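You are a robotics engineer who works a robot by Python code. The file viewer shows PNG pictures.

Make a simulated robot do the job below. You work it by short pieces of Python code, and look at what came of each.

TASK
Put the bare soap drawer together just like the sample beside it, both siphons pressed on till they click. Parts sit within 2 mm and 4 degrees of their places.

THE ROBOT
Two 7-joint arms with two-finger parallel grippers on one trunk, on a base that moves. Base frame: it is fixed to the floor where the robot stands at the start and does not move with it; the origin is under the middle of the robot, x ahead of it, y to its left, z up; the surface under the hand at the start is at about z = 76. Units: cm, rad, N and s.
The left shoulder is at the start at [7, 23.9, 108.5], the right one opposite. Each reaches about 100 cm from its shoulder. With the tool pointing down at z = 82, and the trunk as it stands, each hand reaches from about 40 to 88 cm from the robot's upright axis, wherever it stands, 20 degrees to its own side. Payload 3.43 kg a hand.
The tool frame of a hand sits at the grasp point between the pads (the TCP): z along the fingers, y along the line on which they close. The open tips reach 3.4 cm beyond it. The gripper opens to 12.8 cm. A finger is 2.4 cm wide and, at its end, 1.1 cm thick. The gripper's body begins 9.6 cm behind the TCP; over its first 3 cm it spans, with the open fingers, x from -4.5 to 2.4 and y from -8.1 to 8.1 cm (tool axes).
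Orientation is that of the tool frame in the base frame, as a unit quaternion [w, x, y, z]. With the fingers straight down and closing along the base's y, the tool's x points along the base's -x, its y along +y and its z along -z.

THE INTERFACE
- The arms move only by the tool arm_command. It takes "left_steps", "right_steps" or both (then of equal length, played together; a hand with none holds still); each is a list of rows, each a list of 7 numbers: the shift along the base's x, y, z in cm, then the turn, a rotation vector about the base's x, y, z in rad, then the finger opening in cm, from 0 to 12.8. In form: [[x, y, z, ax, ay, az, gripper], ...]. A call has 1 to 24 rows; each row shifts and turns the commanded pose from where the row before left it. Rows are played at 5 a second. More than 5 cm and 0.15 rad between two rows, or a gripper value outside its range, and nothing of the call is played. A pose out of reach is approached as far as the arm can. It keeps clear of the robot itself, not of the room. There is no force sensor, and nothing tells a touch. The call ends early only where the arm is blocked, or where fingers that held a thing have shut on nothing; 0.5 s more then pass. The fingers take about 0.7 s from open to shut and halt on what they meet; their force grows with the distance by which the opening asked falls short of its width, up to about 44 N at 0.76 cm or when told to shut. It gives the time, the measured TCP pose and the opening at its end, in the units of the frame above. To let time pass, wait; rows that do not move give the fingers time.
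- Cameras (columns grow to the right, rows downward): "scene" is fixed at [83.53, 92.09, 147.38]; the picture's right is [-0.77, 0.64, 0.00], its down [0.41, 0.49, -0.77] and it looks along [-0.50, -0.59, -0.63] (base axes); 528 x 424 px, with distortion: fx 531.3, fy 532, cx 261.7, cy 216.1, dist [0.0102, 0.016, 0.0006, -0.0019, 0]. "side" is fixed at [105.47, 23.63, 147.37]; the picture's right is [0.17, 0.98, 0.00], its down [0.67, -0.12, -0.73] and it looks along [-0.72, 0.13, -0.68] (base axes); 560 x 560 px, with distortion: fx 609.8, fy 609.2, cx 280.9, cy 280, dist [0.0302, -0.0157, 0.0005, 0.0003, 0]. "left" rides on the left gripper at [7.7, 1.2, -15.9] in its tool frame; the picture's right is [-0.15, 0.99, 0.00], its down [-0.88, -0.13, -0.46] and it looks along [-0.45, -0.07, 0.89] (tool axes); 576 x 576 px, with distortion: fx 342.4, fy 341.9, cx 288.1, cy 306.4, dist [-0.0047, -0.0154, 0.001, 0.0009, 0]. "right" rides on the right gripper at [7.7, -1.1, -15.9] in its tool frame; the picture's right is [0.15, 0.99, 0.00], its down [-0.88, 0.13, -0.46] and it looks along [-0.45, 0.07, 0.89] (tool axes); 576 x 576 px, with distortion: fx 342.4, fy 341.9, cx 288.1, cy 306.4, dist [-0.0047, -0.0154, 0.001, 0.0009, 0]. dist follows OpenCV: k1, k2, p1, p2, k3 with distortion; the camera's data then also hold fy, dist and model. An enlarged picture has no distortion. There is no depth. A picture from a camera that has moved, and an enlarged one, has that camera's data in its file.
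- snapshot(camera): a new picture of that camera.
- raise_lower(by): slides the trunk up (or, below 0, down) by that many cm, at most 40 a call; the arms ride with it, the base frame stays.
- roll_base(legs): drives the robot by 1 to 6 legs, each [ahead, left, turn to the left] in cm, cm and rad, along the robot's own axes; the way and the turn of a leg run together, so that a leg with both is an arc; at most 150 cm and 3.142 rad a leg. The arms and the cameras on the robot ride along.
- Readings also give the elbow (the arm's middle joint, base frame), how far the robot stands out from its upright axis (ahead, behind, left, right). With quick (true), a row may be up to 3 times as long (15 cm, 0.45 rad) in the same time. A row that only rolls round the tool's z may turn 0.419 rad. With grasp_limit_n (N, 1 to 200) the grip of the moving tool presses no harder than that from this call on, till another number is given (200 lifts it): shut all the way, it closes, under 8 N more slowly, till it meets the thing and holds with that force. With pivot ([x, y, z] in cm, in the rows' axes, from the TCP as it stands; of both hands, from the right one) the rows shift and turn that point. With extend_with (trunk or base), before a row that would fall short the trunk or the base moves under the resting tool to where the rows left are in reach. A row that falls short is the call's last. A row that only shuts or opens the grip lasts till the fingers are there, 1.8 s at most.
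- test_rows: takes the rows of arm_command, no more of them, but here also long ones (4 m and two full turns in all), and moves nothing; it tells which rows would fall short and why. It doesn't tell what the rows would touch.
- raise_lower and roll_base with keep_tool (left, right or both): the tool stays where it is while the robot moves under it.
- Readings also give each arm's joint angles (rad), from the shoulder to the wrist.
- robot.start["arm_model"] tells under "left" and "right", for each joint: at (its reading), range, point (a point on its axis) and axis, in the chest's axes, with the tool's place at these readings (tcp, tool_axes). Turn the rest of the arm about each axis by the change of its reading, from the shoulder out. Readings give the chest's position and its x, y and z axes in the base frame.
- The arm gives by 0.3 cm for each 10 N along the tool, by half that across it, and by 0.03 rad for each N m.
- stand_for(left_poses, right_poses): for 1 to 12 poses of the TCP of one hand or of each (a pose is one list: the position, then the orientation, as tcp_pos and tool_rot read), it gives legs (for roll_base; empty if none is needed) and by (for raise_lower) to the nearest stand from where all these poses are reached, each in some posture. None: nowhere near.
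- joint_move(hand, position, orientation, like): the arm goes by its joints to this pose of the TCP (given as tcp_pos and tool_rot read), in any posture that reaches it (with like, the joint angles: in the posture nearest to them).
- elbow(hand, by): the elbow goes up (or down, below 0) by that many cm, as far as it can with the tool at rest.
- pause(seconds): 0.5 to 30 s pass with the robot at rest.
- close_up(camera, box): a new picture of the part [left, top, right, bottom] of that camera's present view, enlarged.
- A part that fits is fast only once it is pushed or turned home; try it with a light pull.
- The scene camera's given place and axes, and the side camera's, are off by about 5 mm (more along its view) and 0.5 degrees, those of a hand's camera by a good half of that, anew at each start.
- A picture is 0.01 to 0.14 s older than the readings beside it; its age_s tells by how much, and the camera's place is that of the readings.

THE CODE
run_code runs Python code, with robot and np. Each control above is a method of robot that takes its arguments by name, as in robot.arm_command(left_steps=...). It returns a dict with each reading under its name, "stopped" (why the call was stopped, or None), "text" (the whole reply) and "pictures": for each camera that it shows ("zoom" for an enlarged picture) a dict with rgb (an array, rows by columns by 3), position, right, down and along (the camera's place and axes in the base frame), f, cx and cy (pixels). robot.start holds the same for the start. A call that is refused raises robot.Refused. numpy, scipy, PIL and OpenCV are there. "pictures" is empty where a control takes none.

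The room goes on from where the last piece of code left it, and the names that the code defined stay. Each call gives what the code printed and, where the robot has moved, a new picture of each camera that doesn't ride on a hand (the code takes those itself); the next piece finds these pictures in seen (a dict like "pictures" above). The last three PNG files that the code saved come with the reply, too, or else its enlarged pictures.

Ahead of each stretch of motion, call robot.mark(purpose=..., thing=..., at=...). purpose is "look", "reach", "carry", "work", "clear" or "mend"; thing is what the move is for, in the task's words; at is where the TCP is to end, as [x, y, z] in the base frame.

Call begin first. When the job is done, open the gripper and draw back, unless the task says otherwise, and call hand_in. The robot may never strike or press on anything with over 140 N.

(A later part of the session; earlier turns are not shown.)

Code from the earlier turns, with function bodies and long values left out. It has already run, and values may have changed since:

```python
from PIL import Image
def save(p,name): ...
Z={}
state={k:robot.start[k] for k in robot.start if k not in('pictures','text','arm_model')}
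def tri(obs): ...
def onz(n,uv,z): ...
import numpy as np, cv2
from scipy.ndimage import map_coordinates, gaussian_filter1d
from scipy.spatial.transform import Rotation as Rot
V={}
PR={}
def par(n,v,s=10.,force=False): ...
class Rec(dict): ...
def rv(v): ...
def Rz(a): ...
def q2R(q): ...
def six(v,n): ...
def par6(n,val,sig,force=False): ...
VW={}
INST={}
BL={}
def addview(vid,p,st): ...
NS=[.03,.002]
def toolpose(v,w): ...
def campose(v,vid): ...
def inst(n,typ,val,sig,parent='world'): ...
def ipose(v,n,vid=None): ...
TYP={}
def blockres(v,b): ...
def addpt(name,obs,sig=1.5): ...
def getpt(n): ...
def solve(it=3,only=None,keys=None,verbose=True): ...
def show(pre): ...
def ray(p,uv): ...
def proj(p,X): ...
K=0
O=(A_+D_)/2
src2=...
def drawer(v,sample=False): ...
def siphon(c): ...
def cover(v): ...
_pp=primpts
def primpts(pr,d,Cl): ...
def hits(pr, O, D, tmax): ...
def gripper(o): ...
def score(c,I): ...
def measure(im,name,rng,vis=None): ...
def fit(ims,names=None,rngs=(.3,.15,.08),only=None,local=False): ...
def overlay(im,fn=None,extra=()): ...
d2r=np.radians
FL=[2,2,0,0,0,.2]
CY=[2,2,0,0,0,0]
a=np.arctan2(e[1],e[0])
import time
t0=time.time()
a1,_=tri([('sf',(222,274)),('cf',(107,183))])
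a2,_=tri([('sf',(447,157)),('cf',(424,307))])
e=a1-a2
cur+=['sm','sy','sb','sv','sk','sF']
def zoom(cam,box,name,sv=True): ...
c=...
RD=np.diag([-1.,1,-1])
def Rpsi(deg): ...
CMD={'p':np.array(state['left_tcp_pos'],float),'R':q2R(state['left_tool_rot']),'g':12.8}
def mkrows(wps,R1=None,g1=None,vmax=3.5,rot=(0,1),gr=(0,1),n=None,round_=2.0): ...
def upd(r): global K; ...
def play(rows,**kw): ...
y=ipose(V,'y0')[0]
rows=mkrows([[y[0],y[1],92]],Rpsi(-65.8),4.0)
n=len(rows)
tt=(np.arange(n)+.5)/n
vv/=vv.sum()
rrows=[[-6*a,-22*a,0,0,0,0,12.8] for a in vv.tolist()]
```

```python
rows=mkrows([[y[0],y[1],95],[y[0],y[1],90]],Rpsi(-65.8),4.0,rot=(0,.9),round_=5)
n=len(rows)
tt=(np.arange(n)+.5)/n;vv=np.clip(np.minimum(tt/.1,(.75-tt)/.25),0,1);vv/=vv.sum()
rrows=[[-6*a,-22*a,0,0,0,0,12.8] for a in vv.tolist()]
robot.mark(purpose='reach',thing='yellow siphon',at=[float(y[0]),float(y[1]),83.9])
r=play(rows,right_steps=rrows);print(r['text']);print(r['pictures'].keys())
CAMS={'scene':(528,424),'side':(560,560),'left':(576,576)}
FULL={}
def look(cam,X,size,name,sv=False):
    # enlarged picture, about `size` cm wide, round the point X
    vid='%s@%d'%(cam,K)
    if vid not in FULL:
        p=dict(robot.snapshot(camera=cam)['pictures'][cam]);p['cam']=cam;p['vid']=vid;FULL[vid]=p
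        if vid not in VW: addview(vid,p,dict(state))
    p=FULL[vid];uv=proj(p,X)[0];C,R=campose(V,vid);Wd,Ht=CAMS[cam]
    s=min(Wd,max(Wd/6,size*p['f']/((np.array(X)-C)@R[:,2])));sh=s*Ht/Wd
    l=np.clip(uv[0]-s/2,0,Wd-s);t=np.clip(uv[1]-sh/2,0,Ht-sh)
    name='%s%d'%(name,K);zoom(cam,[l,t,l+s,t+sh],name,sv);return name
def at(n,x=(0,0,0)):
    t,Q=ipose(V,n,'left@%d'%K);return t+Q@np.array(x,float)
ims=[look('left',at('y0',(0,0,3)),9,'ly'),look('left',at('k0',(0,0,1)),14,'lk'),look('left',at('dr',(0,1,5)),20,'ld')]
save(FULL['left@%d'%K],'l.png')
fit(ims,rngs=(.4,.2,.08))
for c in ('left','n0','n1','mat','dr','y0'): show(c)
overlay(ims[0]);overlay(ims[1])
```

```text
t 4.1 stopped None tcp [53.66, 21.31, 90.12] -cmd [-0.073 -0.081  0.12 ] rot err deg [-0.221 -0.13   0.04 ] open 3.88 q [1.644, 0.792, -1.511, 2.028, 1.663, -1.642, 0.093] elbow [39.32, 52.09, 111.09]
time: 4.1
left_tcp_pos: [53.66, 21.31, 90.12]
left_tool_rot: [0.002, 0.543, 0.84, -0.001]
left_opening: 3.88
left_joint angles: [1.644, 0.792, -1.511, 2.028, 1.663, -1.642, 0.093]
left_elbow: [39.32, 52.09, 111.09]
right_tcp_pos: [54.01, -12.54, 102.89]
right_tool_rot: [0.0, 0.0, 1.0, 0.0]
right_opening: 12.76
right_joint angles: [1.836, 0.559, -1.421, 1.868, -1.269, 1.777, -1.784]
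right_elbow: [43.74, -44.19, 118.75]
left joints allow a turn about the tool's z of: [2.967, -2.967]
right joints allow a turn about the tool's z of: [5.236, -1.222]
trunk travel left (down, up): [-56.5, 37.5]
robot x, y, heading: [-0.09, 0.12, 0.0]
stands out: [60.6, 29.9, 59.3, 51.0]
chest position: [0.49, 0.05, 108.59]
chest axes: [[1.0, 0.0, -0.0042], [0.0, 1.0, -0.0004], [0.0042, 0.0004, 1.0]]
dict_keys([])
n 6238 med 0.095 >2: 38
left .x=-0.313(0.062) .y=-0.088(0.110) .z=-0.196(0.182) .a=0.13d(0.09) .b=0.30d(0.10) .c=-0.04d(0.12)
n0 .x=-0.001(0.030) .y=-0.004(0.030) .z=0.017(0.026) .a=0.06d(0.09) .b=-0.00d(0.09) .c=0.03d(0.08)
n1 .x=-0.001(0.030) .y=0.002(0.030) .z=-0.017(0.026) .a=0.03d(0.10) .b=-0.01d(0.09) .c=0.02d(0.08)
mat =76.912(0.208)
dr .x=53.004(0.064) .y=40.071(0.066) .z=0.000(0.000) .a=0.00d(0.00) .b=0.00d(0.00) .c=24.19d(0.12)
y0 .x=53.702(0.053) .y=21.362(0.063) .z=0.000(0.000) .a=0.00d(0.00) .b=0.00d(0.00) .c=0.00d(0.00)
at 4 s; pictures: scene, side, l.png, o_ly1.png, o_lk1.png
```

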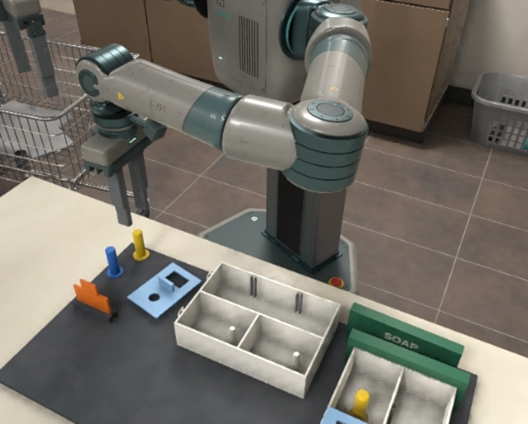

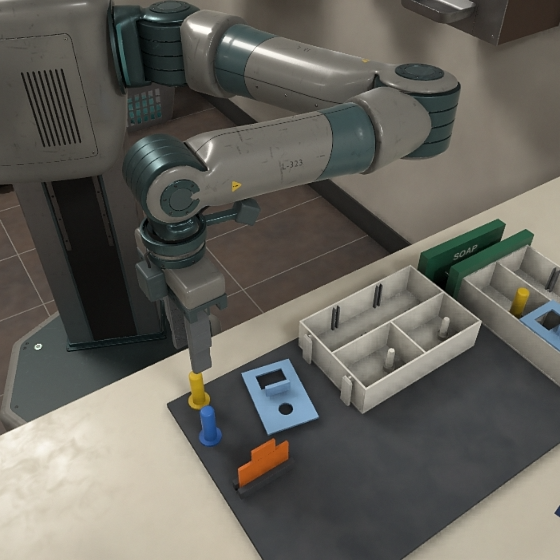

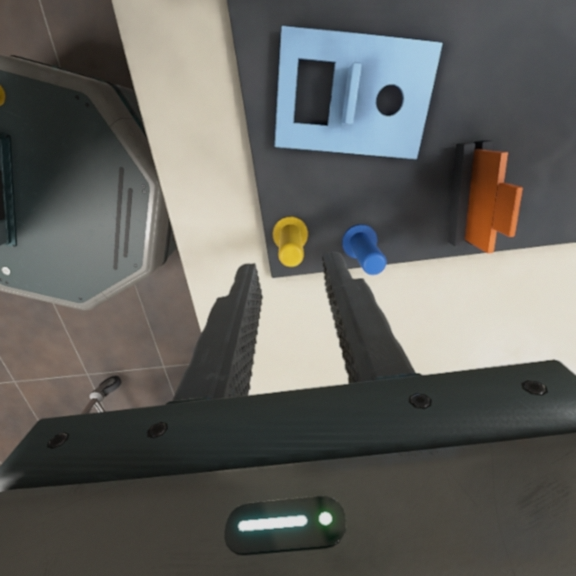

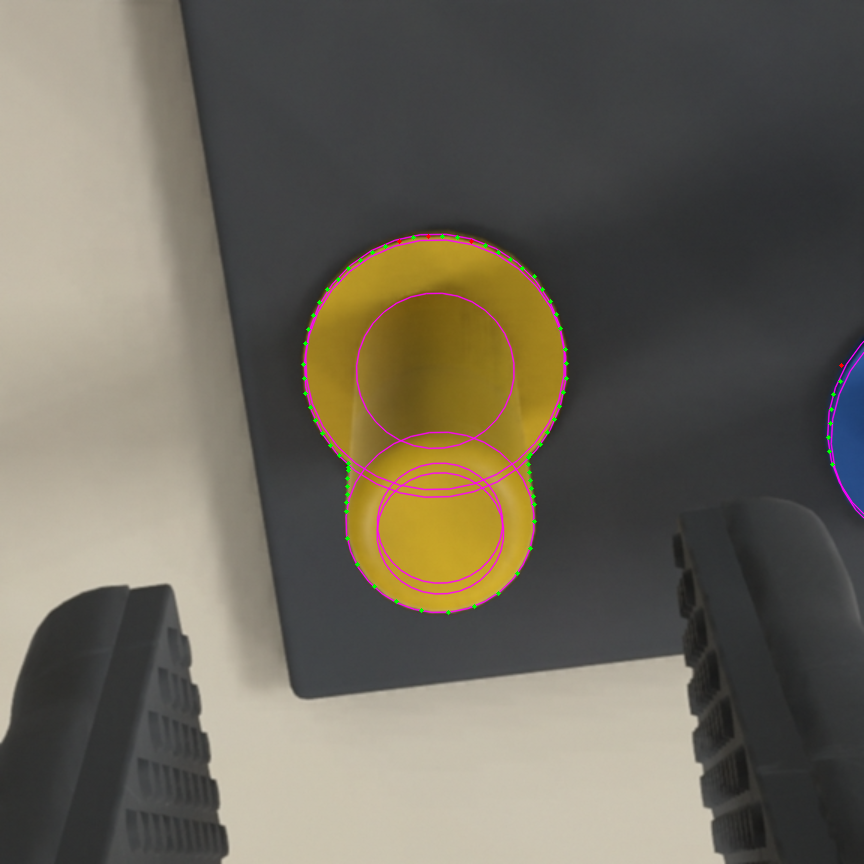

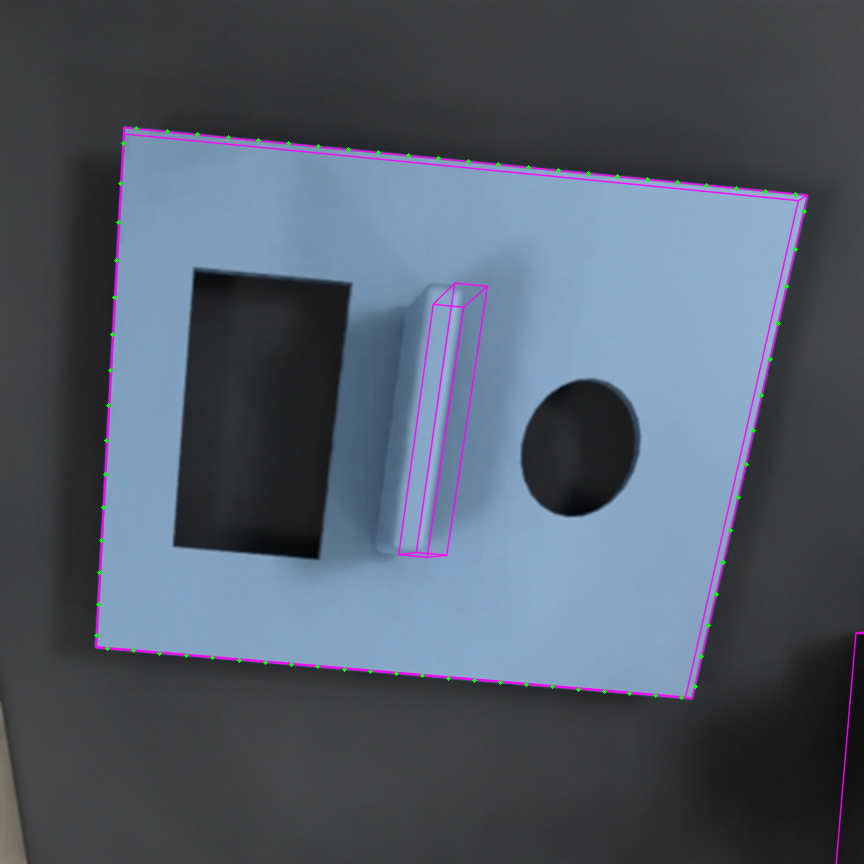

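```python
ims=[look('left',at('v0',(0,0,4)),10,'lv',1),look('left',at('b0',(0,0,3)),8,'lb')]
fit(ims,rngs=(.2,.08))
T=np.array(state['left_tcp_pos'])
TYP['fing']=lambda v:[('box',(-1.2,state['left_opening']/2,-3.4),(1.2,state['left_opening']/2+1.1,0),None),('box',(-1.2,-state['left_opening']/2-1.1,-3.4),(1.2,-state['left_opening']/2,0),None)]
inst('fing','fing',[0]*6,[0]*6,'tool')
a=look('scene',T-[0,0,5],8,'cf');b=look('side',T-[0,0,5],8,'sf')
overlay(a,extra=['fing']);overlay(b,extra=['fing']);overlay('ly1',extra=['fing'])
for c in ('V.','v0','b0'): show(c)
```

```text
n 6346 med 0.097 >2: 38
V. w=6.955(0.031) t=0.396(0.042) h=4.944(0.046) tw=3.149(0.031) th=7.099(0.044) tx=0.004(0.015)
v0 .x=66.635(0.068) .y=28.501(0.083) .z=0.000(0.000) .a=0.04d(0.20) .b=0.06d(0.22) .c=113.20d(0.18)
b0 .x=59.706(0.057) .y=22.369(0.071) .z=0.000(0.000) .a=0.00d(0.00) .b=0.00d(0.00) .c=0.00d(0.00)
at 4 s; pictures: o_cf1.png, o_sf1.png, o_ly1.png
```

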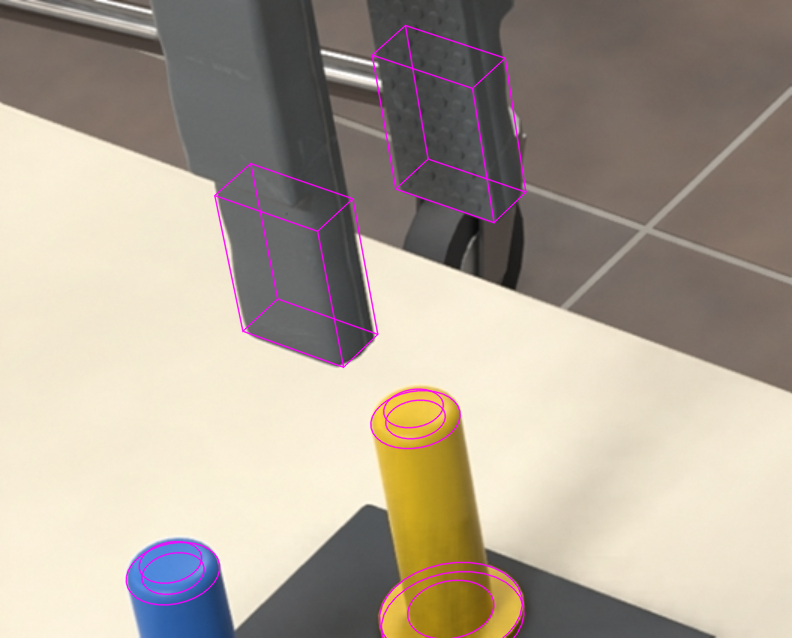

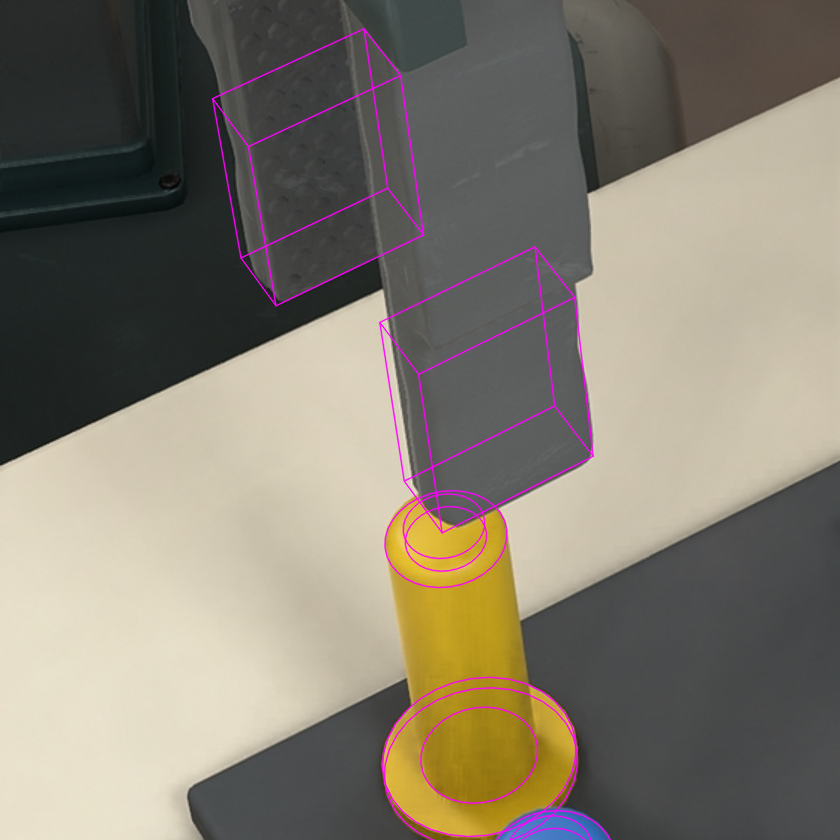

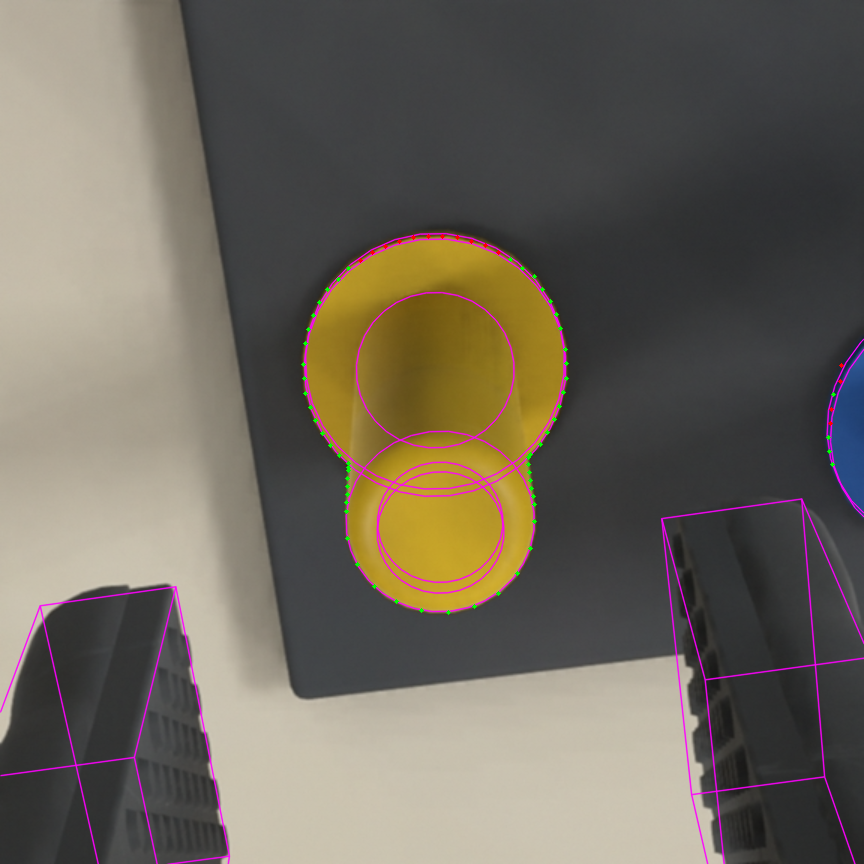

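```python
def meas():
    k='left@%d'%K
    if k in VW: return toolpose(V,VW[k])
    return np.array(state['left_tcp_pos'],float),q2R(state['left_tool_rot'])
def sync():
    CMD['p'],CMD['R']=meas()
def mark(pu,th,p): robot.mark(purpose=pu,thing=th,at=[round(float(a),2) for a in p])
def grip(g,**kw): return play([[0,0,0,0,0,0,g]],**kw)
sync()
R=Rpsi(-65.8);g=at('y0',(0,0,V['S.h']-2.3+3.4))-0.03*R[:,1]
mark('reach','yellow siphon',g)
play(mkrows([g],R,3.0,vmax=2.2))
grip(0.,grasp_limit_n=200)
def inhand(new,old,T,RT):
    t,Q=ipose(V,old);RT=RT@RD;tl=RT.T@(t-T);Ql=RT.T@Q;cyl=INST[old]['typ'] in('ys','bs')
    c=0 if cyl else np.arctan2(Ql[1,0],Ql[0,0]);z=Ql[:,2]
    inst(new,INST[old]['typ'],[*tl,-z[1],z[0],c],[.3,.3,.2,.02,.02,0 if cyl else .02],'tool');cur[cur.index(old)]=new
inhand('y1','y0',*meas());show('y1')
ims=[look('left',np.array(state['left_tcp_pos'])-[0,0,4],7,'ly'),look('side',at('y1',(0,0,3)),9,'sy'),look('scene',at('y1',(0,0,3)),9,'cy'),look('left',at('k0',(0,0,1)),14,'lk')]
fit(ims,rngs=(.25,.12,.08));show('y1');show('n%d'%K)
for i in ims[:3]: overlay(i)
```

```text
t 5.6 stopped None tcp [53.63, 21.41, 84.06] -cmd [-0.054  0.069  0.106] rot err deg [ 0.255 -0.028 -0.118] open 2.87 q [1.567, 0.792, -1.585, 2.042, 1.557, -1.559, 0.099] elbow [39.34, 52.21, 108.11]
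t 6.2 stopped None tcp [53.66, 21.38, 84.06] -cmd [-0.024  0.039  0.106] rot err deg [ 0.255 -0.028 -0.118] open 1.62 q [1.567, 0.792, -1.585, 2.039, 1.557, -1.559, 0.099] elbow [39.27, 52.04, 108.4]
y1 .x=0.073(0.000) .y=0.020(0.000) .z=-7.164(0.000) .a=-0.13d(0.00) .b=-0.22d(0.00) .c=0.00d(0.00)
n 6634 med 0.097 >2: 39
y1 .x=0.073(0.057) .y=0.103(0.050) .z=-7.175(0.144) .a=0.33d(0.22) .b=-0.32d(0.20) .c=0.00d(0.00)
n3 .x=-0.031(0.024) .y=-0.054(0.023) .z=0.005(0.025) .a=-0.09d(0.10) .b=0.04d(0.10) .c=-0.00d(0.08)
at 6 s; pictures: scene, side, o_ly3.png, o_sy3.png, o_cy3.png
```

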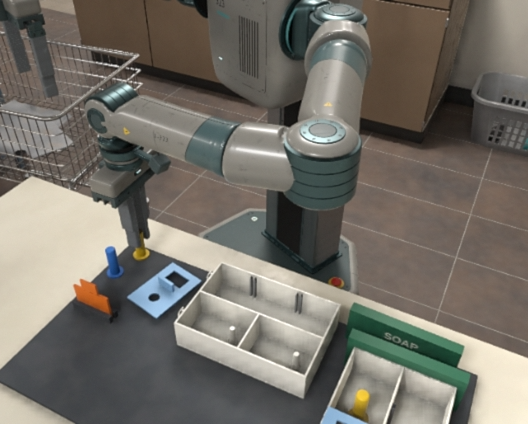

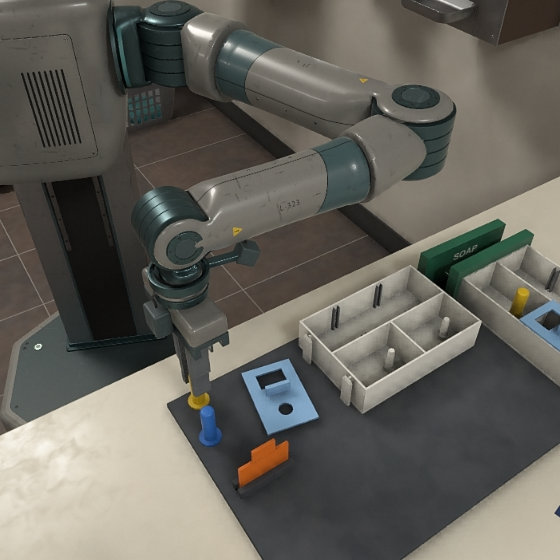

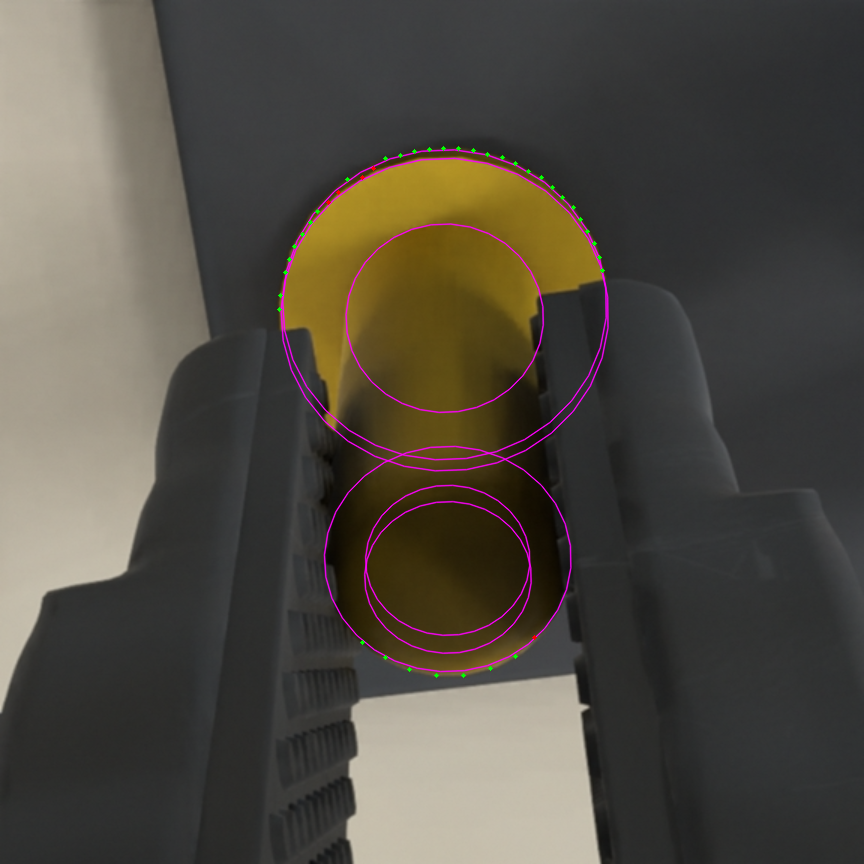

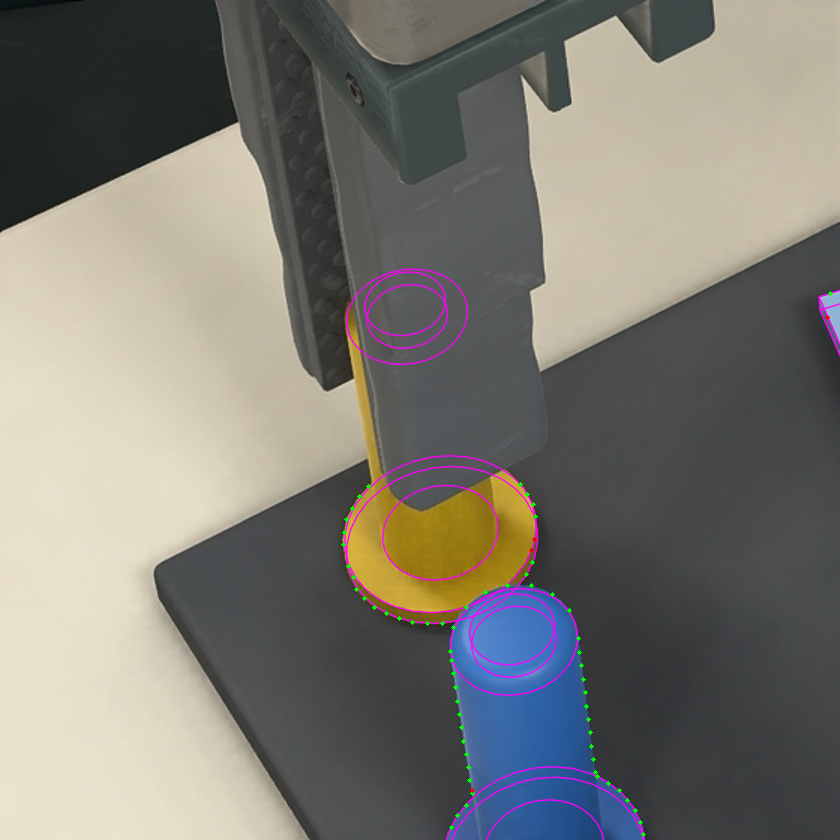

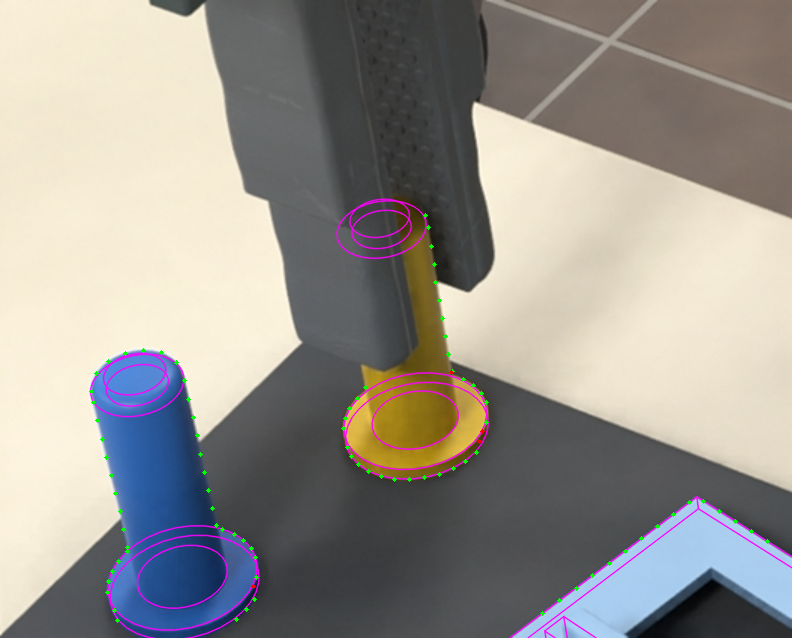

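```python
NS[0]=.05
for n in list(PR):
    if n[0]=='n' and n[1].isdigit() and n[-1] in'xyz': PR[n]=(0.,.05)
def target(n,loc,yaw=None,psi=None):
    # TCP pose that puts the held instance n at drawer-frame place loc
    t,Q=ipose(V,'dr');tl,r=six(V,n);Ql=rv([r[0],r[1],0])@Rz(r[2])
    Qw=Q@Rz(yaw) if psi is None else Rz(np.radians(psi))
    RT=Qw@Ql.T;return t+Q@np.array(loc,float)-RT@tl,RT@RD
def rel(n):
    t,Q=ipose(V,'dr');a,B=ipose(V,n,'left@%d'%K if 'left@%d'%K in VW else 'side@%d'%K);B=Q.T@B
    return Q.T@(a-t),np.degrees([B[0,2],B[1,2],np.arctan2(B[1,0],B[0,0])])
sync();p0=CMD['p'].copy()
g,R=target('y1',(V['D.p1x'],V['D.p1y'],5.3),psi=-65.8)
mark('carry','yellow siphon',g-[0,0,4.1])
play(mkrows([[p0[0],p0[1],93],[g[0],g[1],93],g],R,round_=4))
def chk(n,c,sz=9,dl=None,cams=('left','side','scene'),ov=True,rngs=(.25,.12,.08)):
    T,RT=meas();X=T+RT@RD@(six(V,n)[0]+c);ims=[look(cm,X,sz,cm[:2]+n+'_') for cm in cams]
    if dl is not None: ims.append(look('left',at('dr',dl),18,'ld'))
    fit(ims,rngs=rngs);show(n);show('n%d.'%K);print('in drawer',*rel(n))
    if ov:
        for i in ims[:3]: overlay(i)
    return ims
ims=chk('y1',(0,0,1.5),9,(3,14,5));show('dr');print(V['D.p1x'],V['D.p1y'])
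```

```text
t 8.0 stopped stopped in row 6 (left hand): the held thing left the tool; the commanded pose is now the measured one tcp [53.48, 27.2, 92.94] -cmd [  0.461 -21.812   3.567] rot err deg [-0.092 -0.33  -0.118] open 0.0 q [1.686, 0.909, -1.485, 2.019, 1.709, -1.698, -0.026] elbow [35.66, 55.73, 112.16]
n 6837 med 0.096 >2: 41
y1 .x=0.067(0.064) .y=0.136(0.061) .z=-7.176(0.144) .a=0.35d(0.22) .b=-0.33d(0.20) .c=0.00d(0.00)
n4. x=0.058(0.035) y=-0.023(0.034) z=-0.002(0.034) a=-0.03d(0.10) b=-0.06d(0.10) c=-0.02d(0.07)
in drawer [ -4.744 -12.048   8.867] [ -0.331   0.284 -90.159]
dr .x=53.069(0.068) .y=40.109(0.068) .z=0.000(0.000) .a=0.00d(0.00) .b=0.00d(0.00) .c=24.22d(0.11)
3.6691632553553286 8.142874990201394
at 8 s; pictures: scene, side, o_ley1_4.png, o_siy1_4.png, o_scy1_4.png
```

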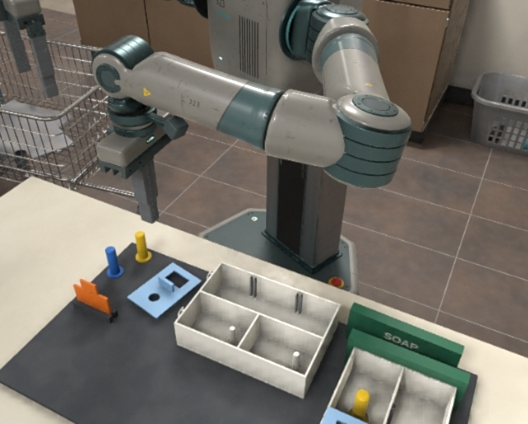

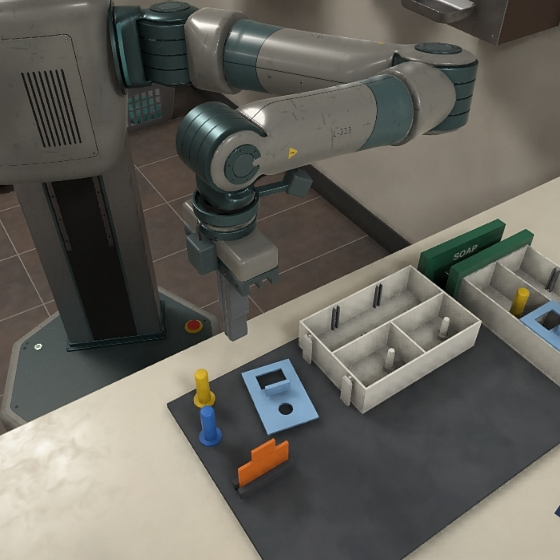

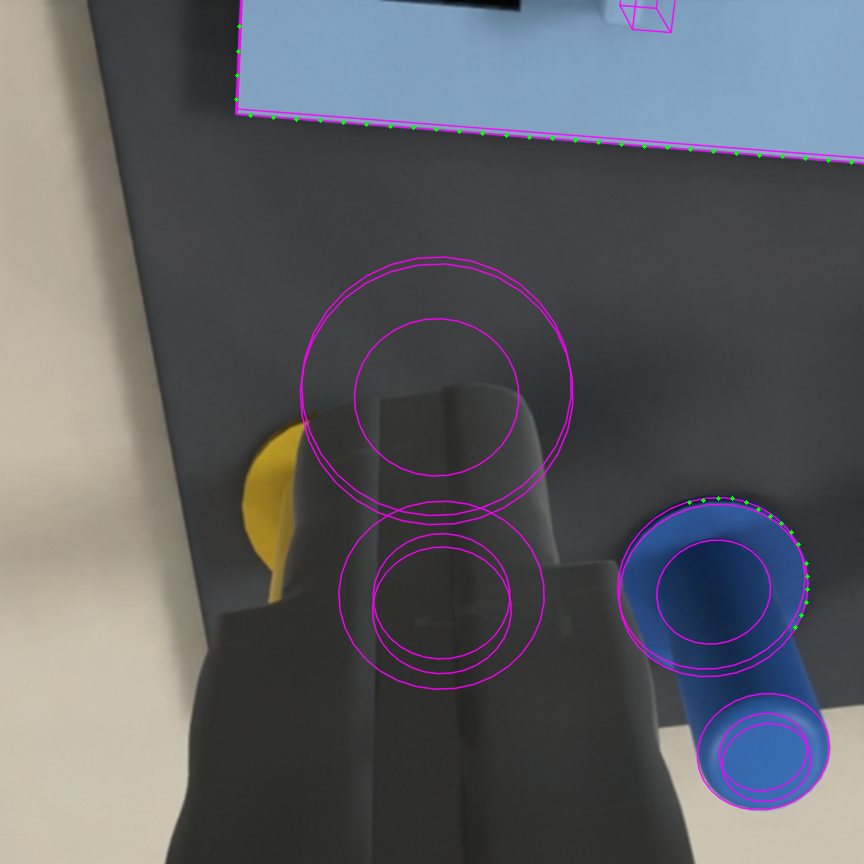

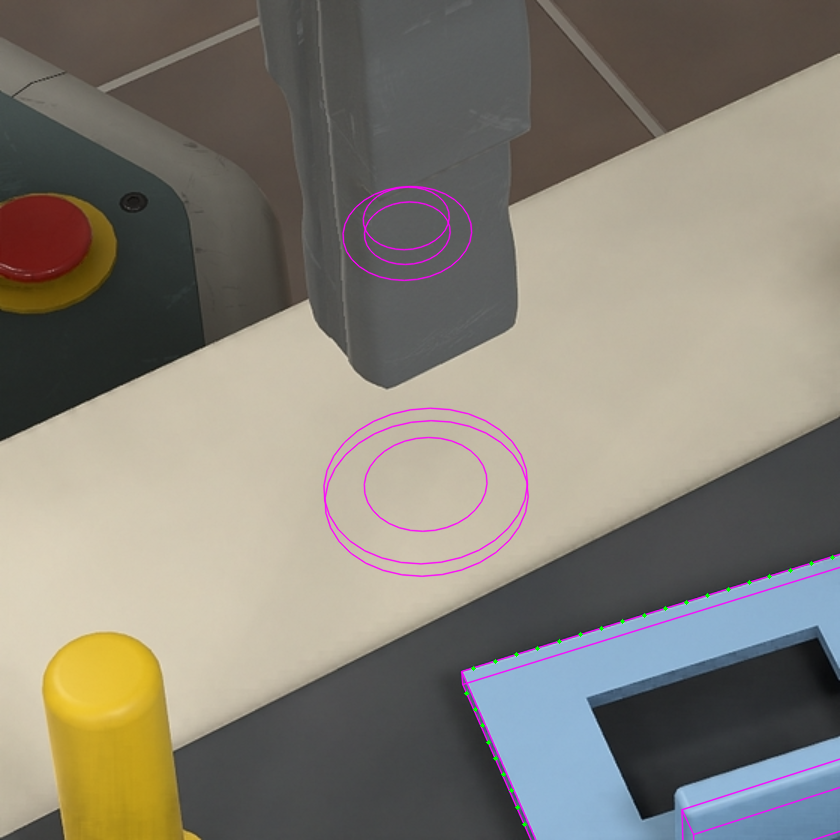

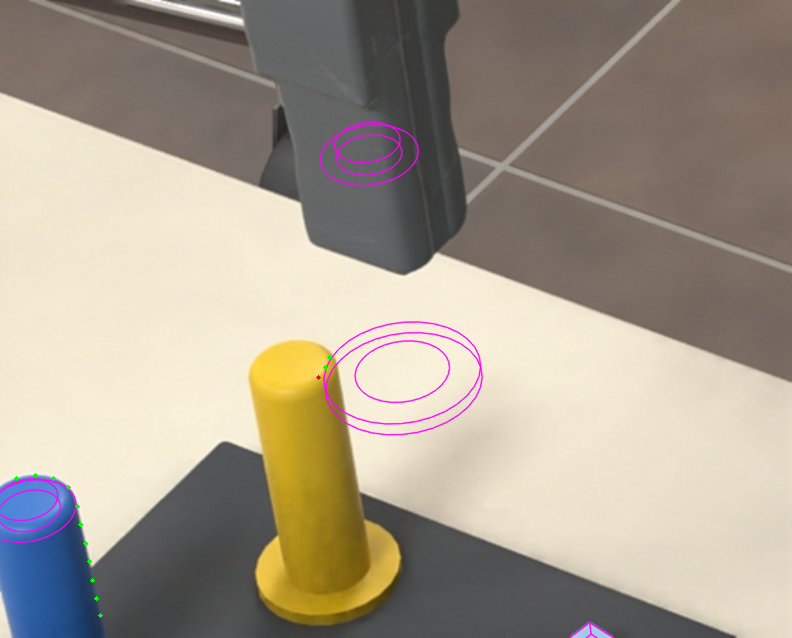

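```python
for i in ims: BL.pop((i,'y1'),None)
X,e=tri([('siy1_4',(103/1.5,672/1.5)),('scy1_4',(292/1.5,365/1.5))]);print(X,e,X[2]-V['mat'])
inst('y2','ys',[X[0],X[1],0,0,0,0],[2,2,.2,.03,.03,0],'mat');cur[cur.index('y1')]='y2'
ims=[look('side',at('y2',(0,0,3)),9,'sy'),look('scene',at('y2',(0,0,3)),9,'cy'),look('left',at('y2',(0,0,3)),9,'ly')]
fit(ims,rngs=(.25,.12,.08));show('y2');show('y0');show('b0')
print(state)
overlay(ims[0]);overlay(ims[1])
```

```text
[53.707 22.17  82.797] [0.0, 0.0] 5.902074925230664
n 7058 med 0.097 >2: 41
y2 .x=53.721(0.062) .y=22.126(0.066) .z=-0.015(0.021) .a=-0.05d(0.19) .b=-0.14d(0.26) .c=0.00d(0.00)
y0 .x=53.780(0.060) .y=21.388(0.065) .z=0.000(0.000) .a=0.00d(0.00) .b=0.00d(0.00) .c=0.00d(0.00)
b0 .x=59.777(0.063) .y=22.403(0.072) .z=0.000(0.000) .a=0.00d(0.00) .b=0.00d(0.00) .c=0.00d(0.00)
{'stopped': 'stopped in row 6 (left hand): the held thing left the tool; the commanded pose is now the measured one', 'time': 8.0, 'left_tcp_pos': [53.48, 27.2, 92.94], 'left_tool_rot': [-0.001, 0.544, 0.839, 0.0], 'left_opening': 0.0, 'left_joint angles': [1.686, 0.909, -1.485, 2.019, 1.709, -1.698, -0.026], 'left_elbow': [35.66, 55.73, 112.16], 'right_tcp_pos': [53.99, -12.56, 102.85], 'right_tool_rot': [0.0, 0.0, 1.0, 0.0], 'right_opening': 12.76, 'right_joint angles': [1.85, 0.56, -1.442, 1.868, -1.26, 1.763, -1.789], 'right_elbow': [43.29, -44.04, 119.63], 'trunk travel left (down, up)': [-56.5, 37.5], 'robot x, y, heading': [-0.09, 0.12, 0.0], 'stands out': [60.4, 29.9, 63.0, 51.0], 'chest position': [0.45, -0.01, 108.5], 'chest axes': [[1.0, -0.0001, -0.0043], [0.0001, 1.0, -0.0003], [0.0043, 0.0003, 1.0]], "left joints allow a turn about the tool's z of": [2.967, -2.967], "right joints allow a turn about the tool's z of": [5.236, -1.222], 'stopped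 in row 6 (left hand)': 'the held thing left the tool; the commanded pose is now the measured one'}
at 8 s; pictures: o_sy4.png, o_cy4.png
```

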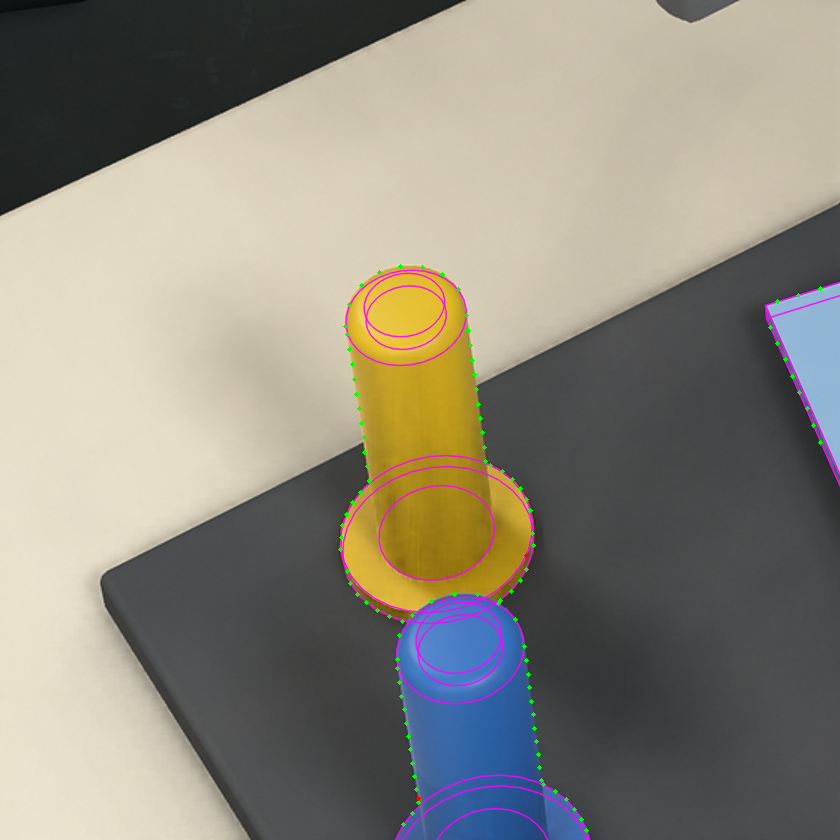

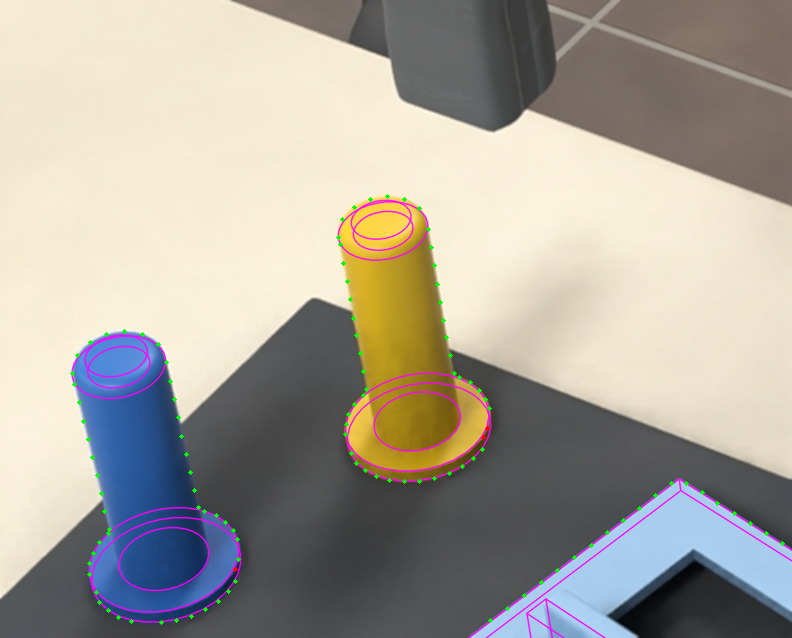

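```python
sync();CMD['g']=0.
R=Rpsi(-65.8);g=at('y2',(0,0,V['S.h']-4.3+3.4))-0.05*R[:,1]
mark('mend','yellow siphon',g)
rows=mkrows([[g[0],g[1],90],g],R,3.2,vmax=2.5,round_=2.5)
for x in rows: x[6]=3.2
play(rows)
grip(0.,grasp_limit_n=20)
inhand('y3','y2',*meas());show('y3')
ims=chk('y3',(0,0,3),9)
```

```text
t 9.9 stopped None tcp [53.57, 22.03, 81.97] -cmd [-0.093 -0.081  0.028] rot err deg [ 0.028  0.255 -0.022] open 3.2 q [1.524, 0.808, -1.581, 2.035, 1.52, -1.546, 0.08] elbow [38.8, 52.52, 106.68]
t 11.5 stopped None tcp [53.62, 22.06, 81.98] -cmd [-0.043 -0.051  0.038] rot err deg [-0.068  0.317 -0.022] open 1.73 q [1.522, 0.806, -1.581, 2.033, 1.522, -1.546, 0.079] elbow [38.86, 52.19, 106.95]
y3 .x=-0.013(0.000) .y=0.147(0.000) .z=-5.102(0.000) .a=0.42d(0.00) .b=-0.17d(0.00) .c=0.00d(0.00)
n 7257 med 0.099 >2: 40
y3 .x=0.034(0.064) .y=0.093(0.060) .z=-5.107(0.124) .a=0.40d(0.30) .b=-0.48d(0.30) .c=0.00d(0.00)
n6. x=0.039(0.031) y=0.008(0.031) z=0.027(0.045) a=-0.01d(0.11) b=-0.05d(0.11) c=-0.03d(0.11)
in drawer [ -6.801 -16.736   0.018] [ -0.122   0.44  -90.061]
at 12 s; pictures: scene, side, o_ley3_6.png, o_siy3_6.png, o_scy3_6.png
```

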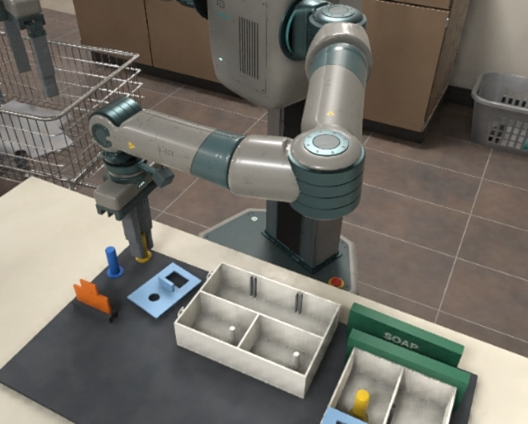

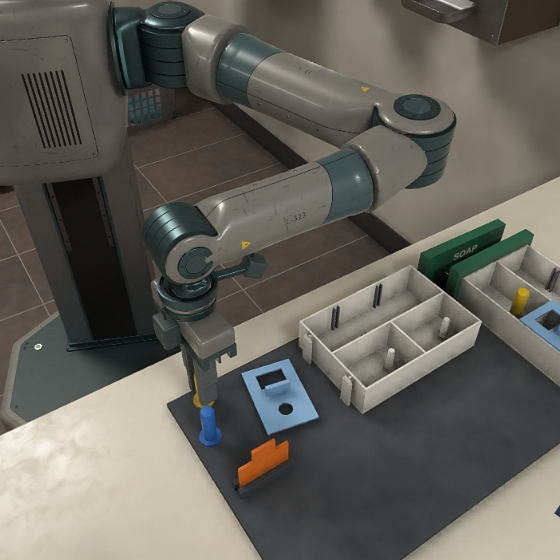

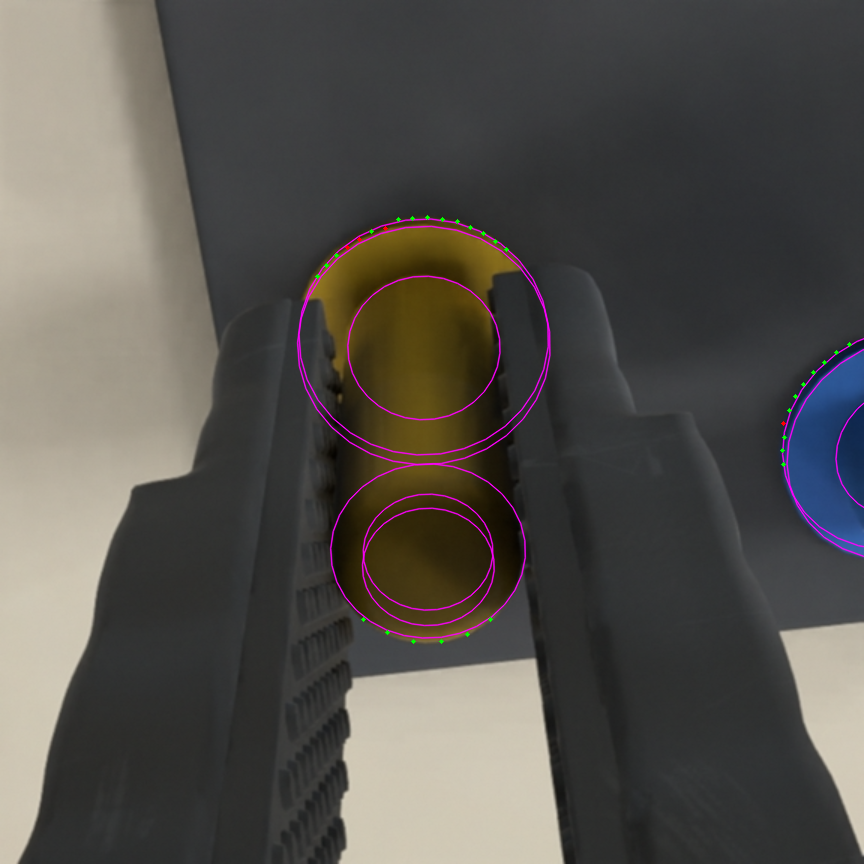

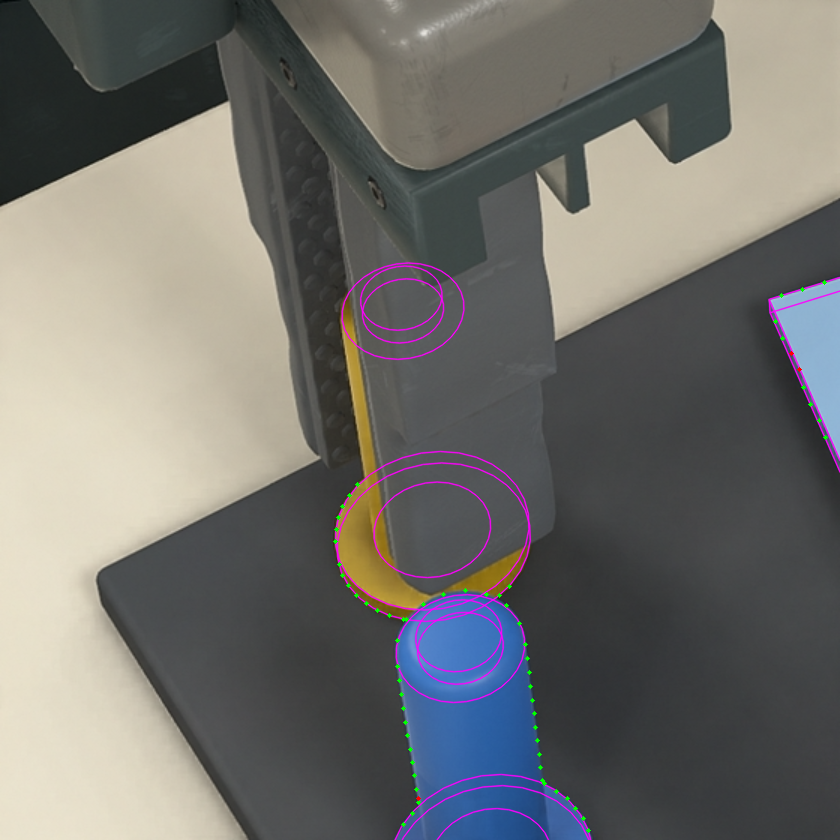

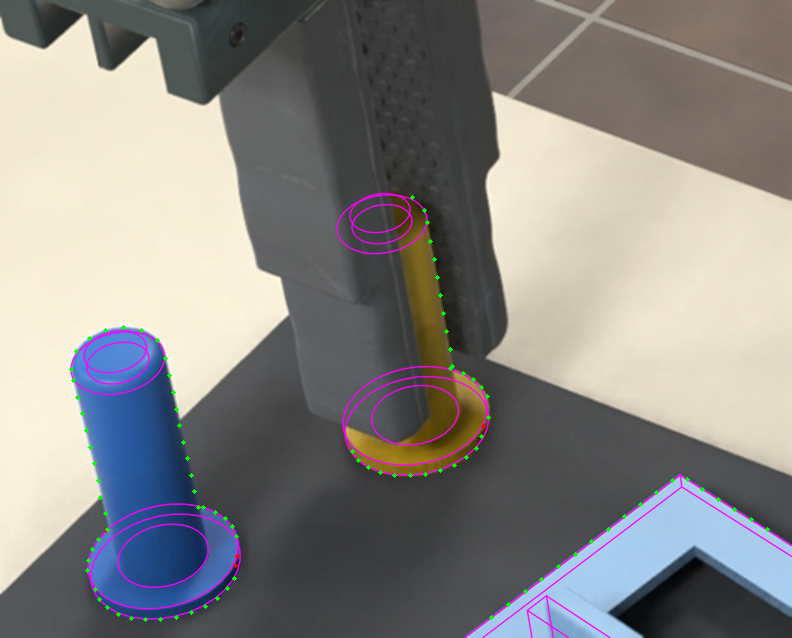

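```python
def renew(new,old):
    t,r=six(V,old);cyl=INST[old]['typ'] in('ys','bs')
    sig=[PR[old+'.'+k][1] for k in 'xyzabc']
    inst(new,INST[old]['typ'],[*t,*r],sig,INST[old]['parent']);cur[cur.index(old)]=new
sync();p0=CMD['p'].copy()
g,R=target('y3',(V['D.p1x'],V['D.p1y'],5.3),psi=-65.8)
mark('carry','yellow siphon',g-[0,0,4.1])
rows=mkrows([p0+[0,0,2.5]],n=4);print(np.array(rows))
play(rows)
renew('y4','y3');ims=chk('y4',(0,0,3),9)
```

```text
[[0.    0.    0.453 0.    0.    0.    0.   ]
 [0.    0.    0.797 0.    0.    0.    0.   ]
 [0.    0.    0.797 0.    0.    0.    0.   ]
 [0.    0.    0.453 0.    0.    0.    0.   ]]
t 12.7 stopped None tcp [53.64, 22.11, 84.36] -cmd [-0.019  0.042 -0.147] rot err deg [0.007 0.045 0.027] open 1.69 q [1.557, 0.808, -1.555, 2.037, 1.567, -1.581, 0.082] elbow [39.26, 52.3, 107.8]
n 7411 med 0.1 >2: 40
y4 .x=0.106(0.062) .y=-0.016(0.058) .z=-5.041(0.110) .a=0.19d(0.28) .b=-0.07d(0.28) .c=0.00d(0.00)
n7. x=0.022(0.029) y=0.020(0.029) z=0.000(0.045) a=-0.00d(0.11) b=-0.05d(0.10) c=-0.01d(0.11)
in drawer [ -6.882 -16.759   2.461] [  0.086   0.03  -90.051]
at 13 s; pictures: scene, side, o_ley4_7.png, o_siy4_7.png, o_scy4_7.png
```

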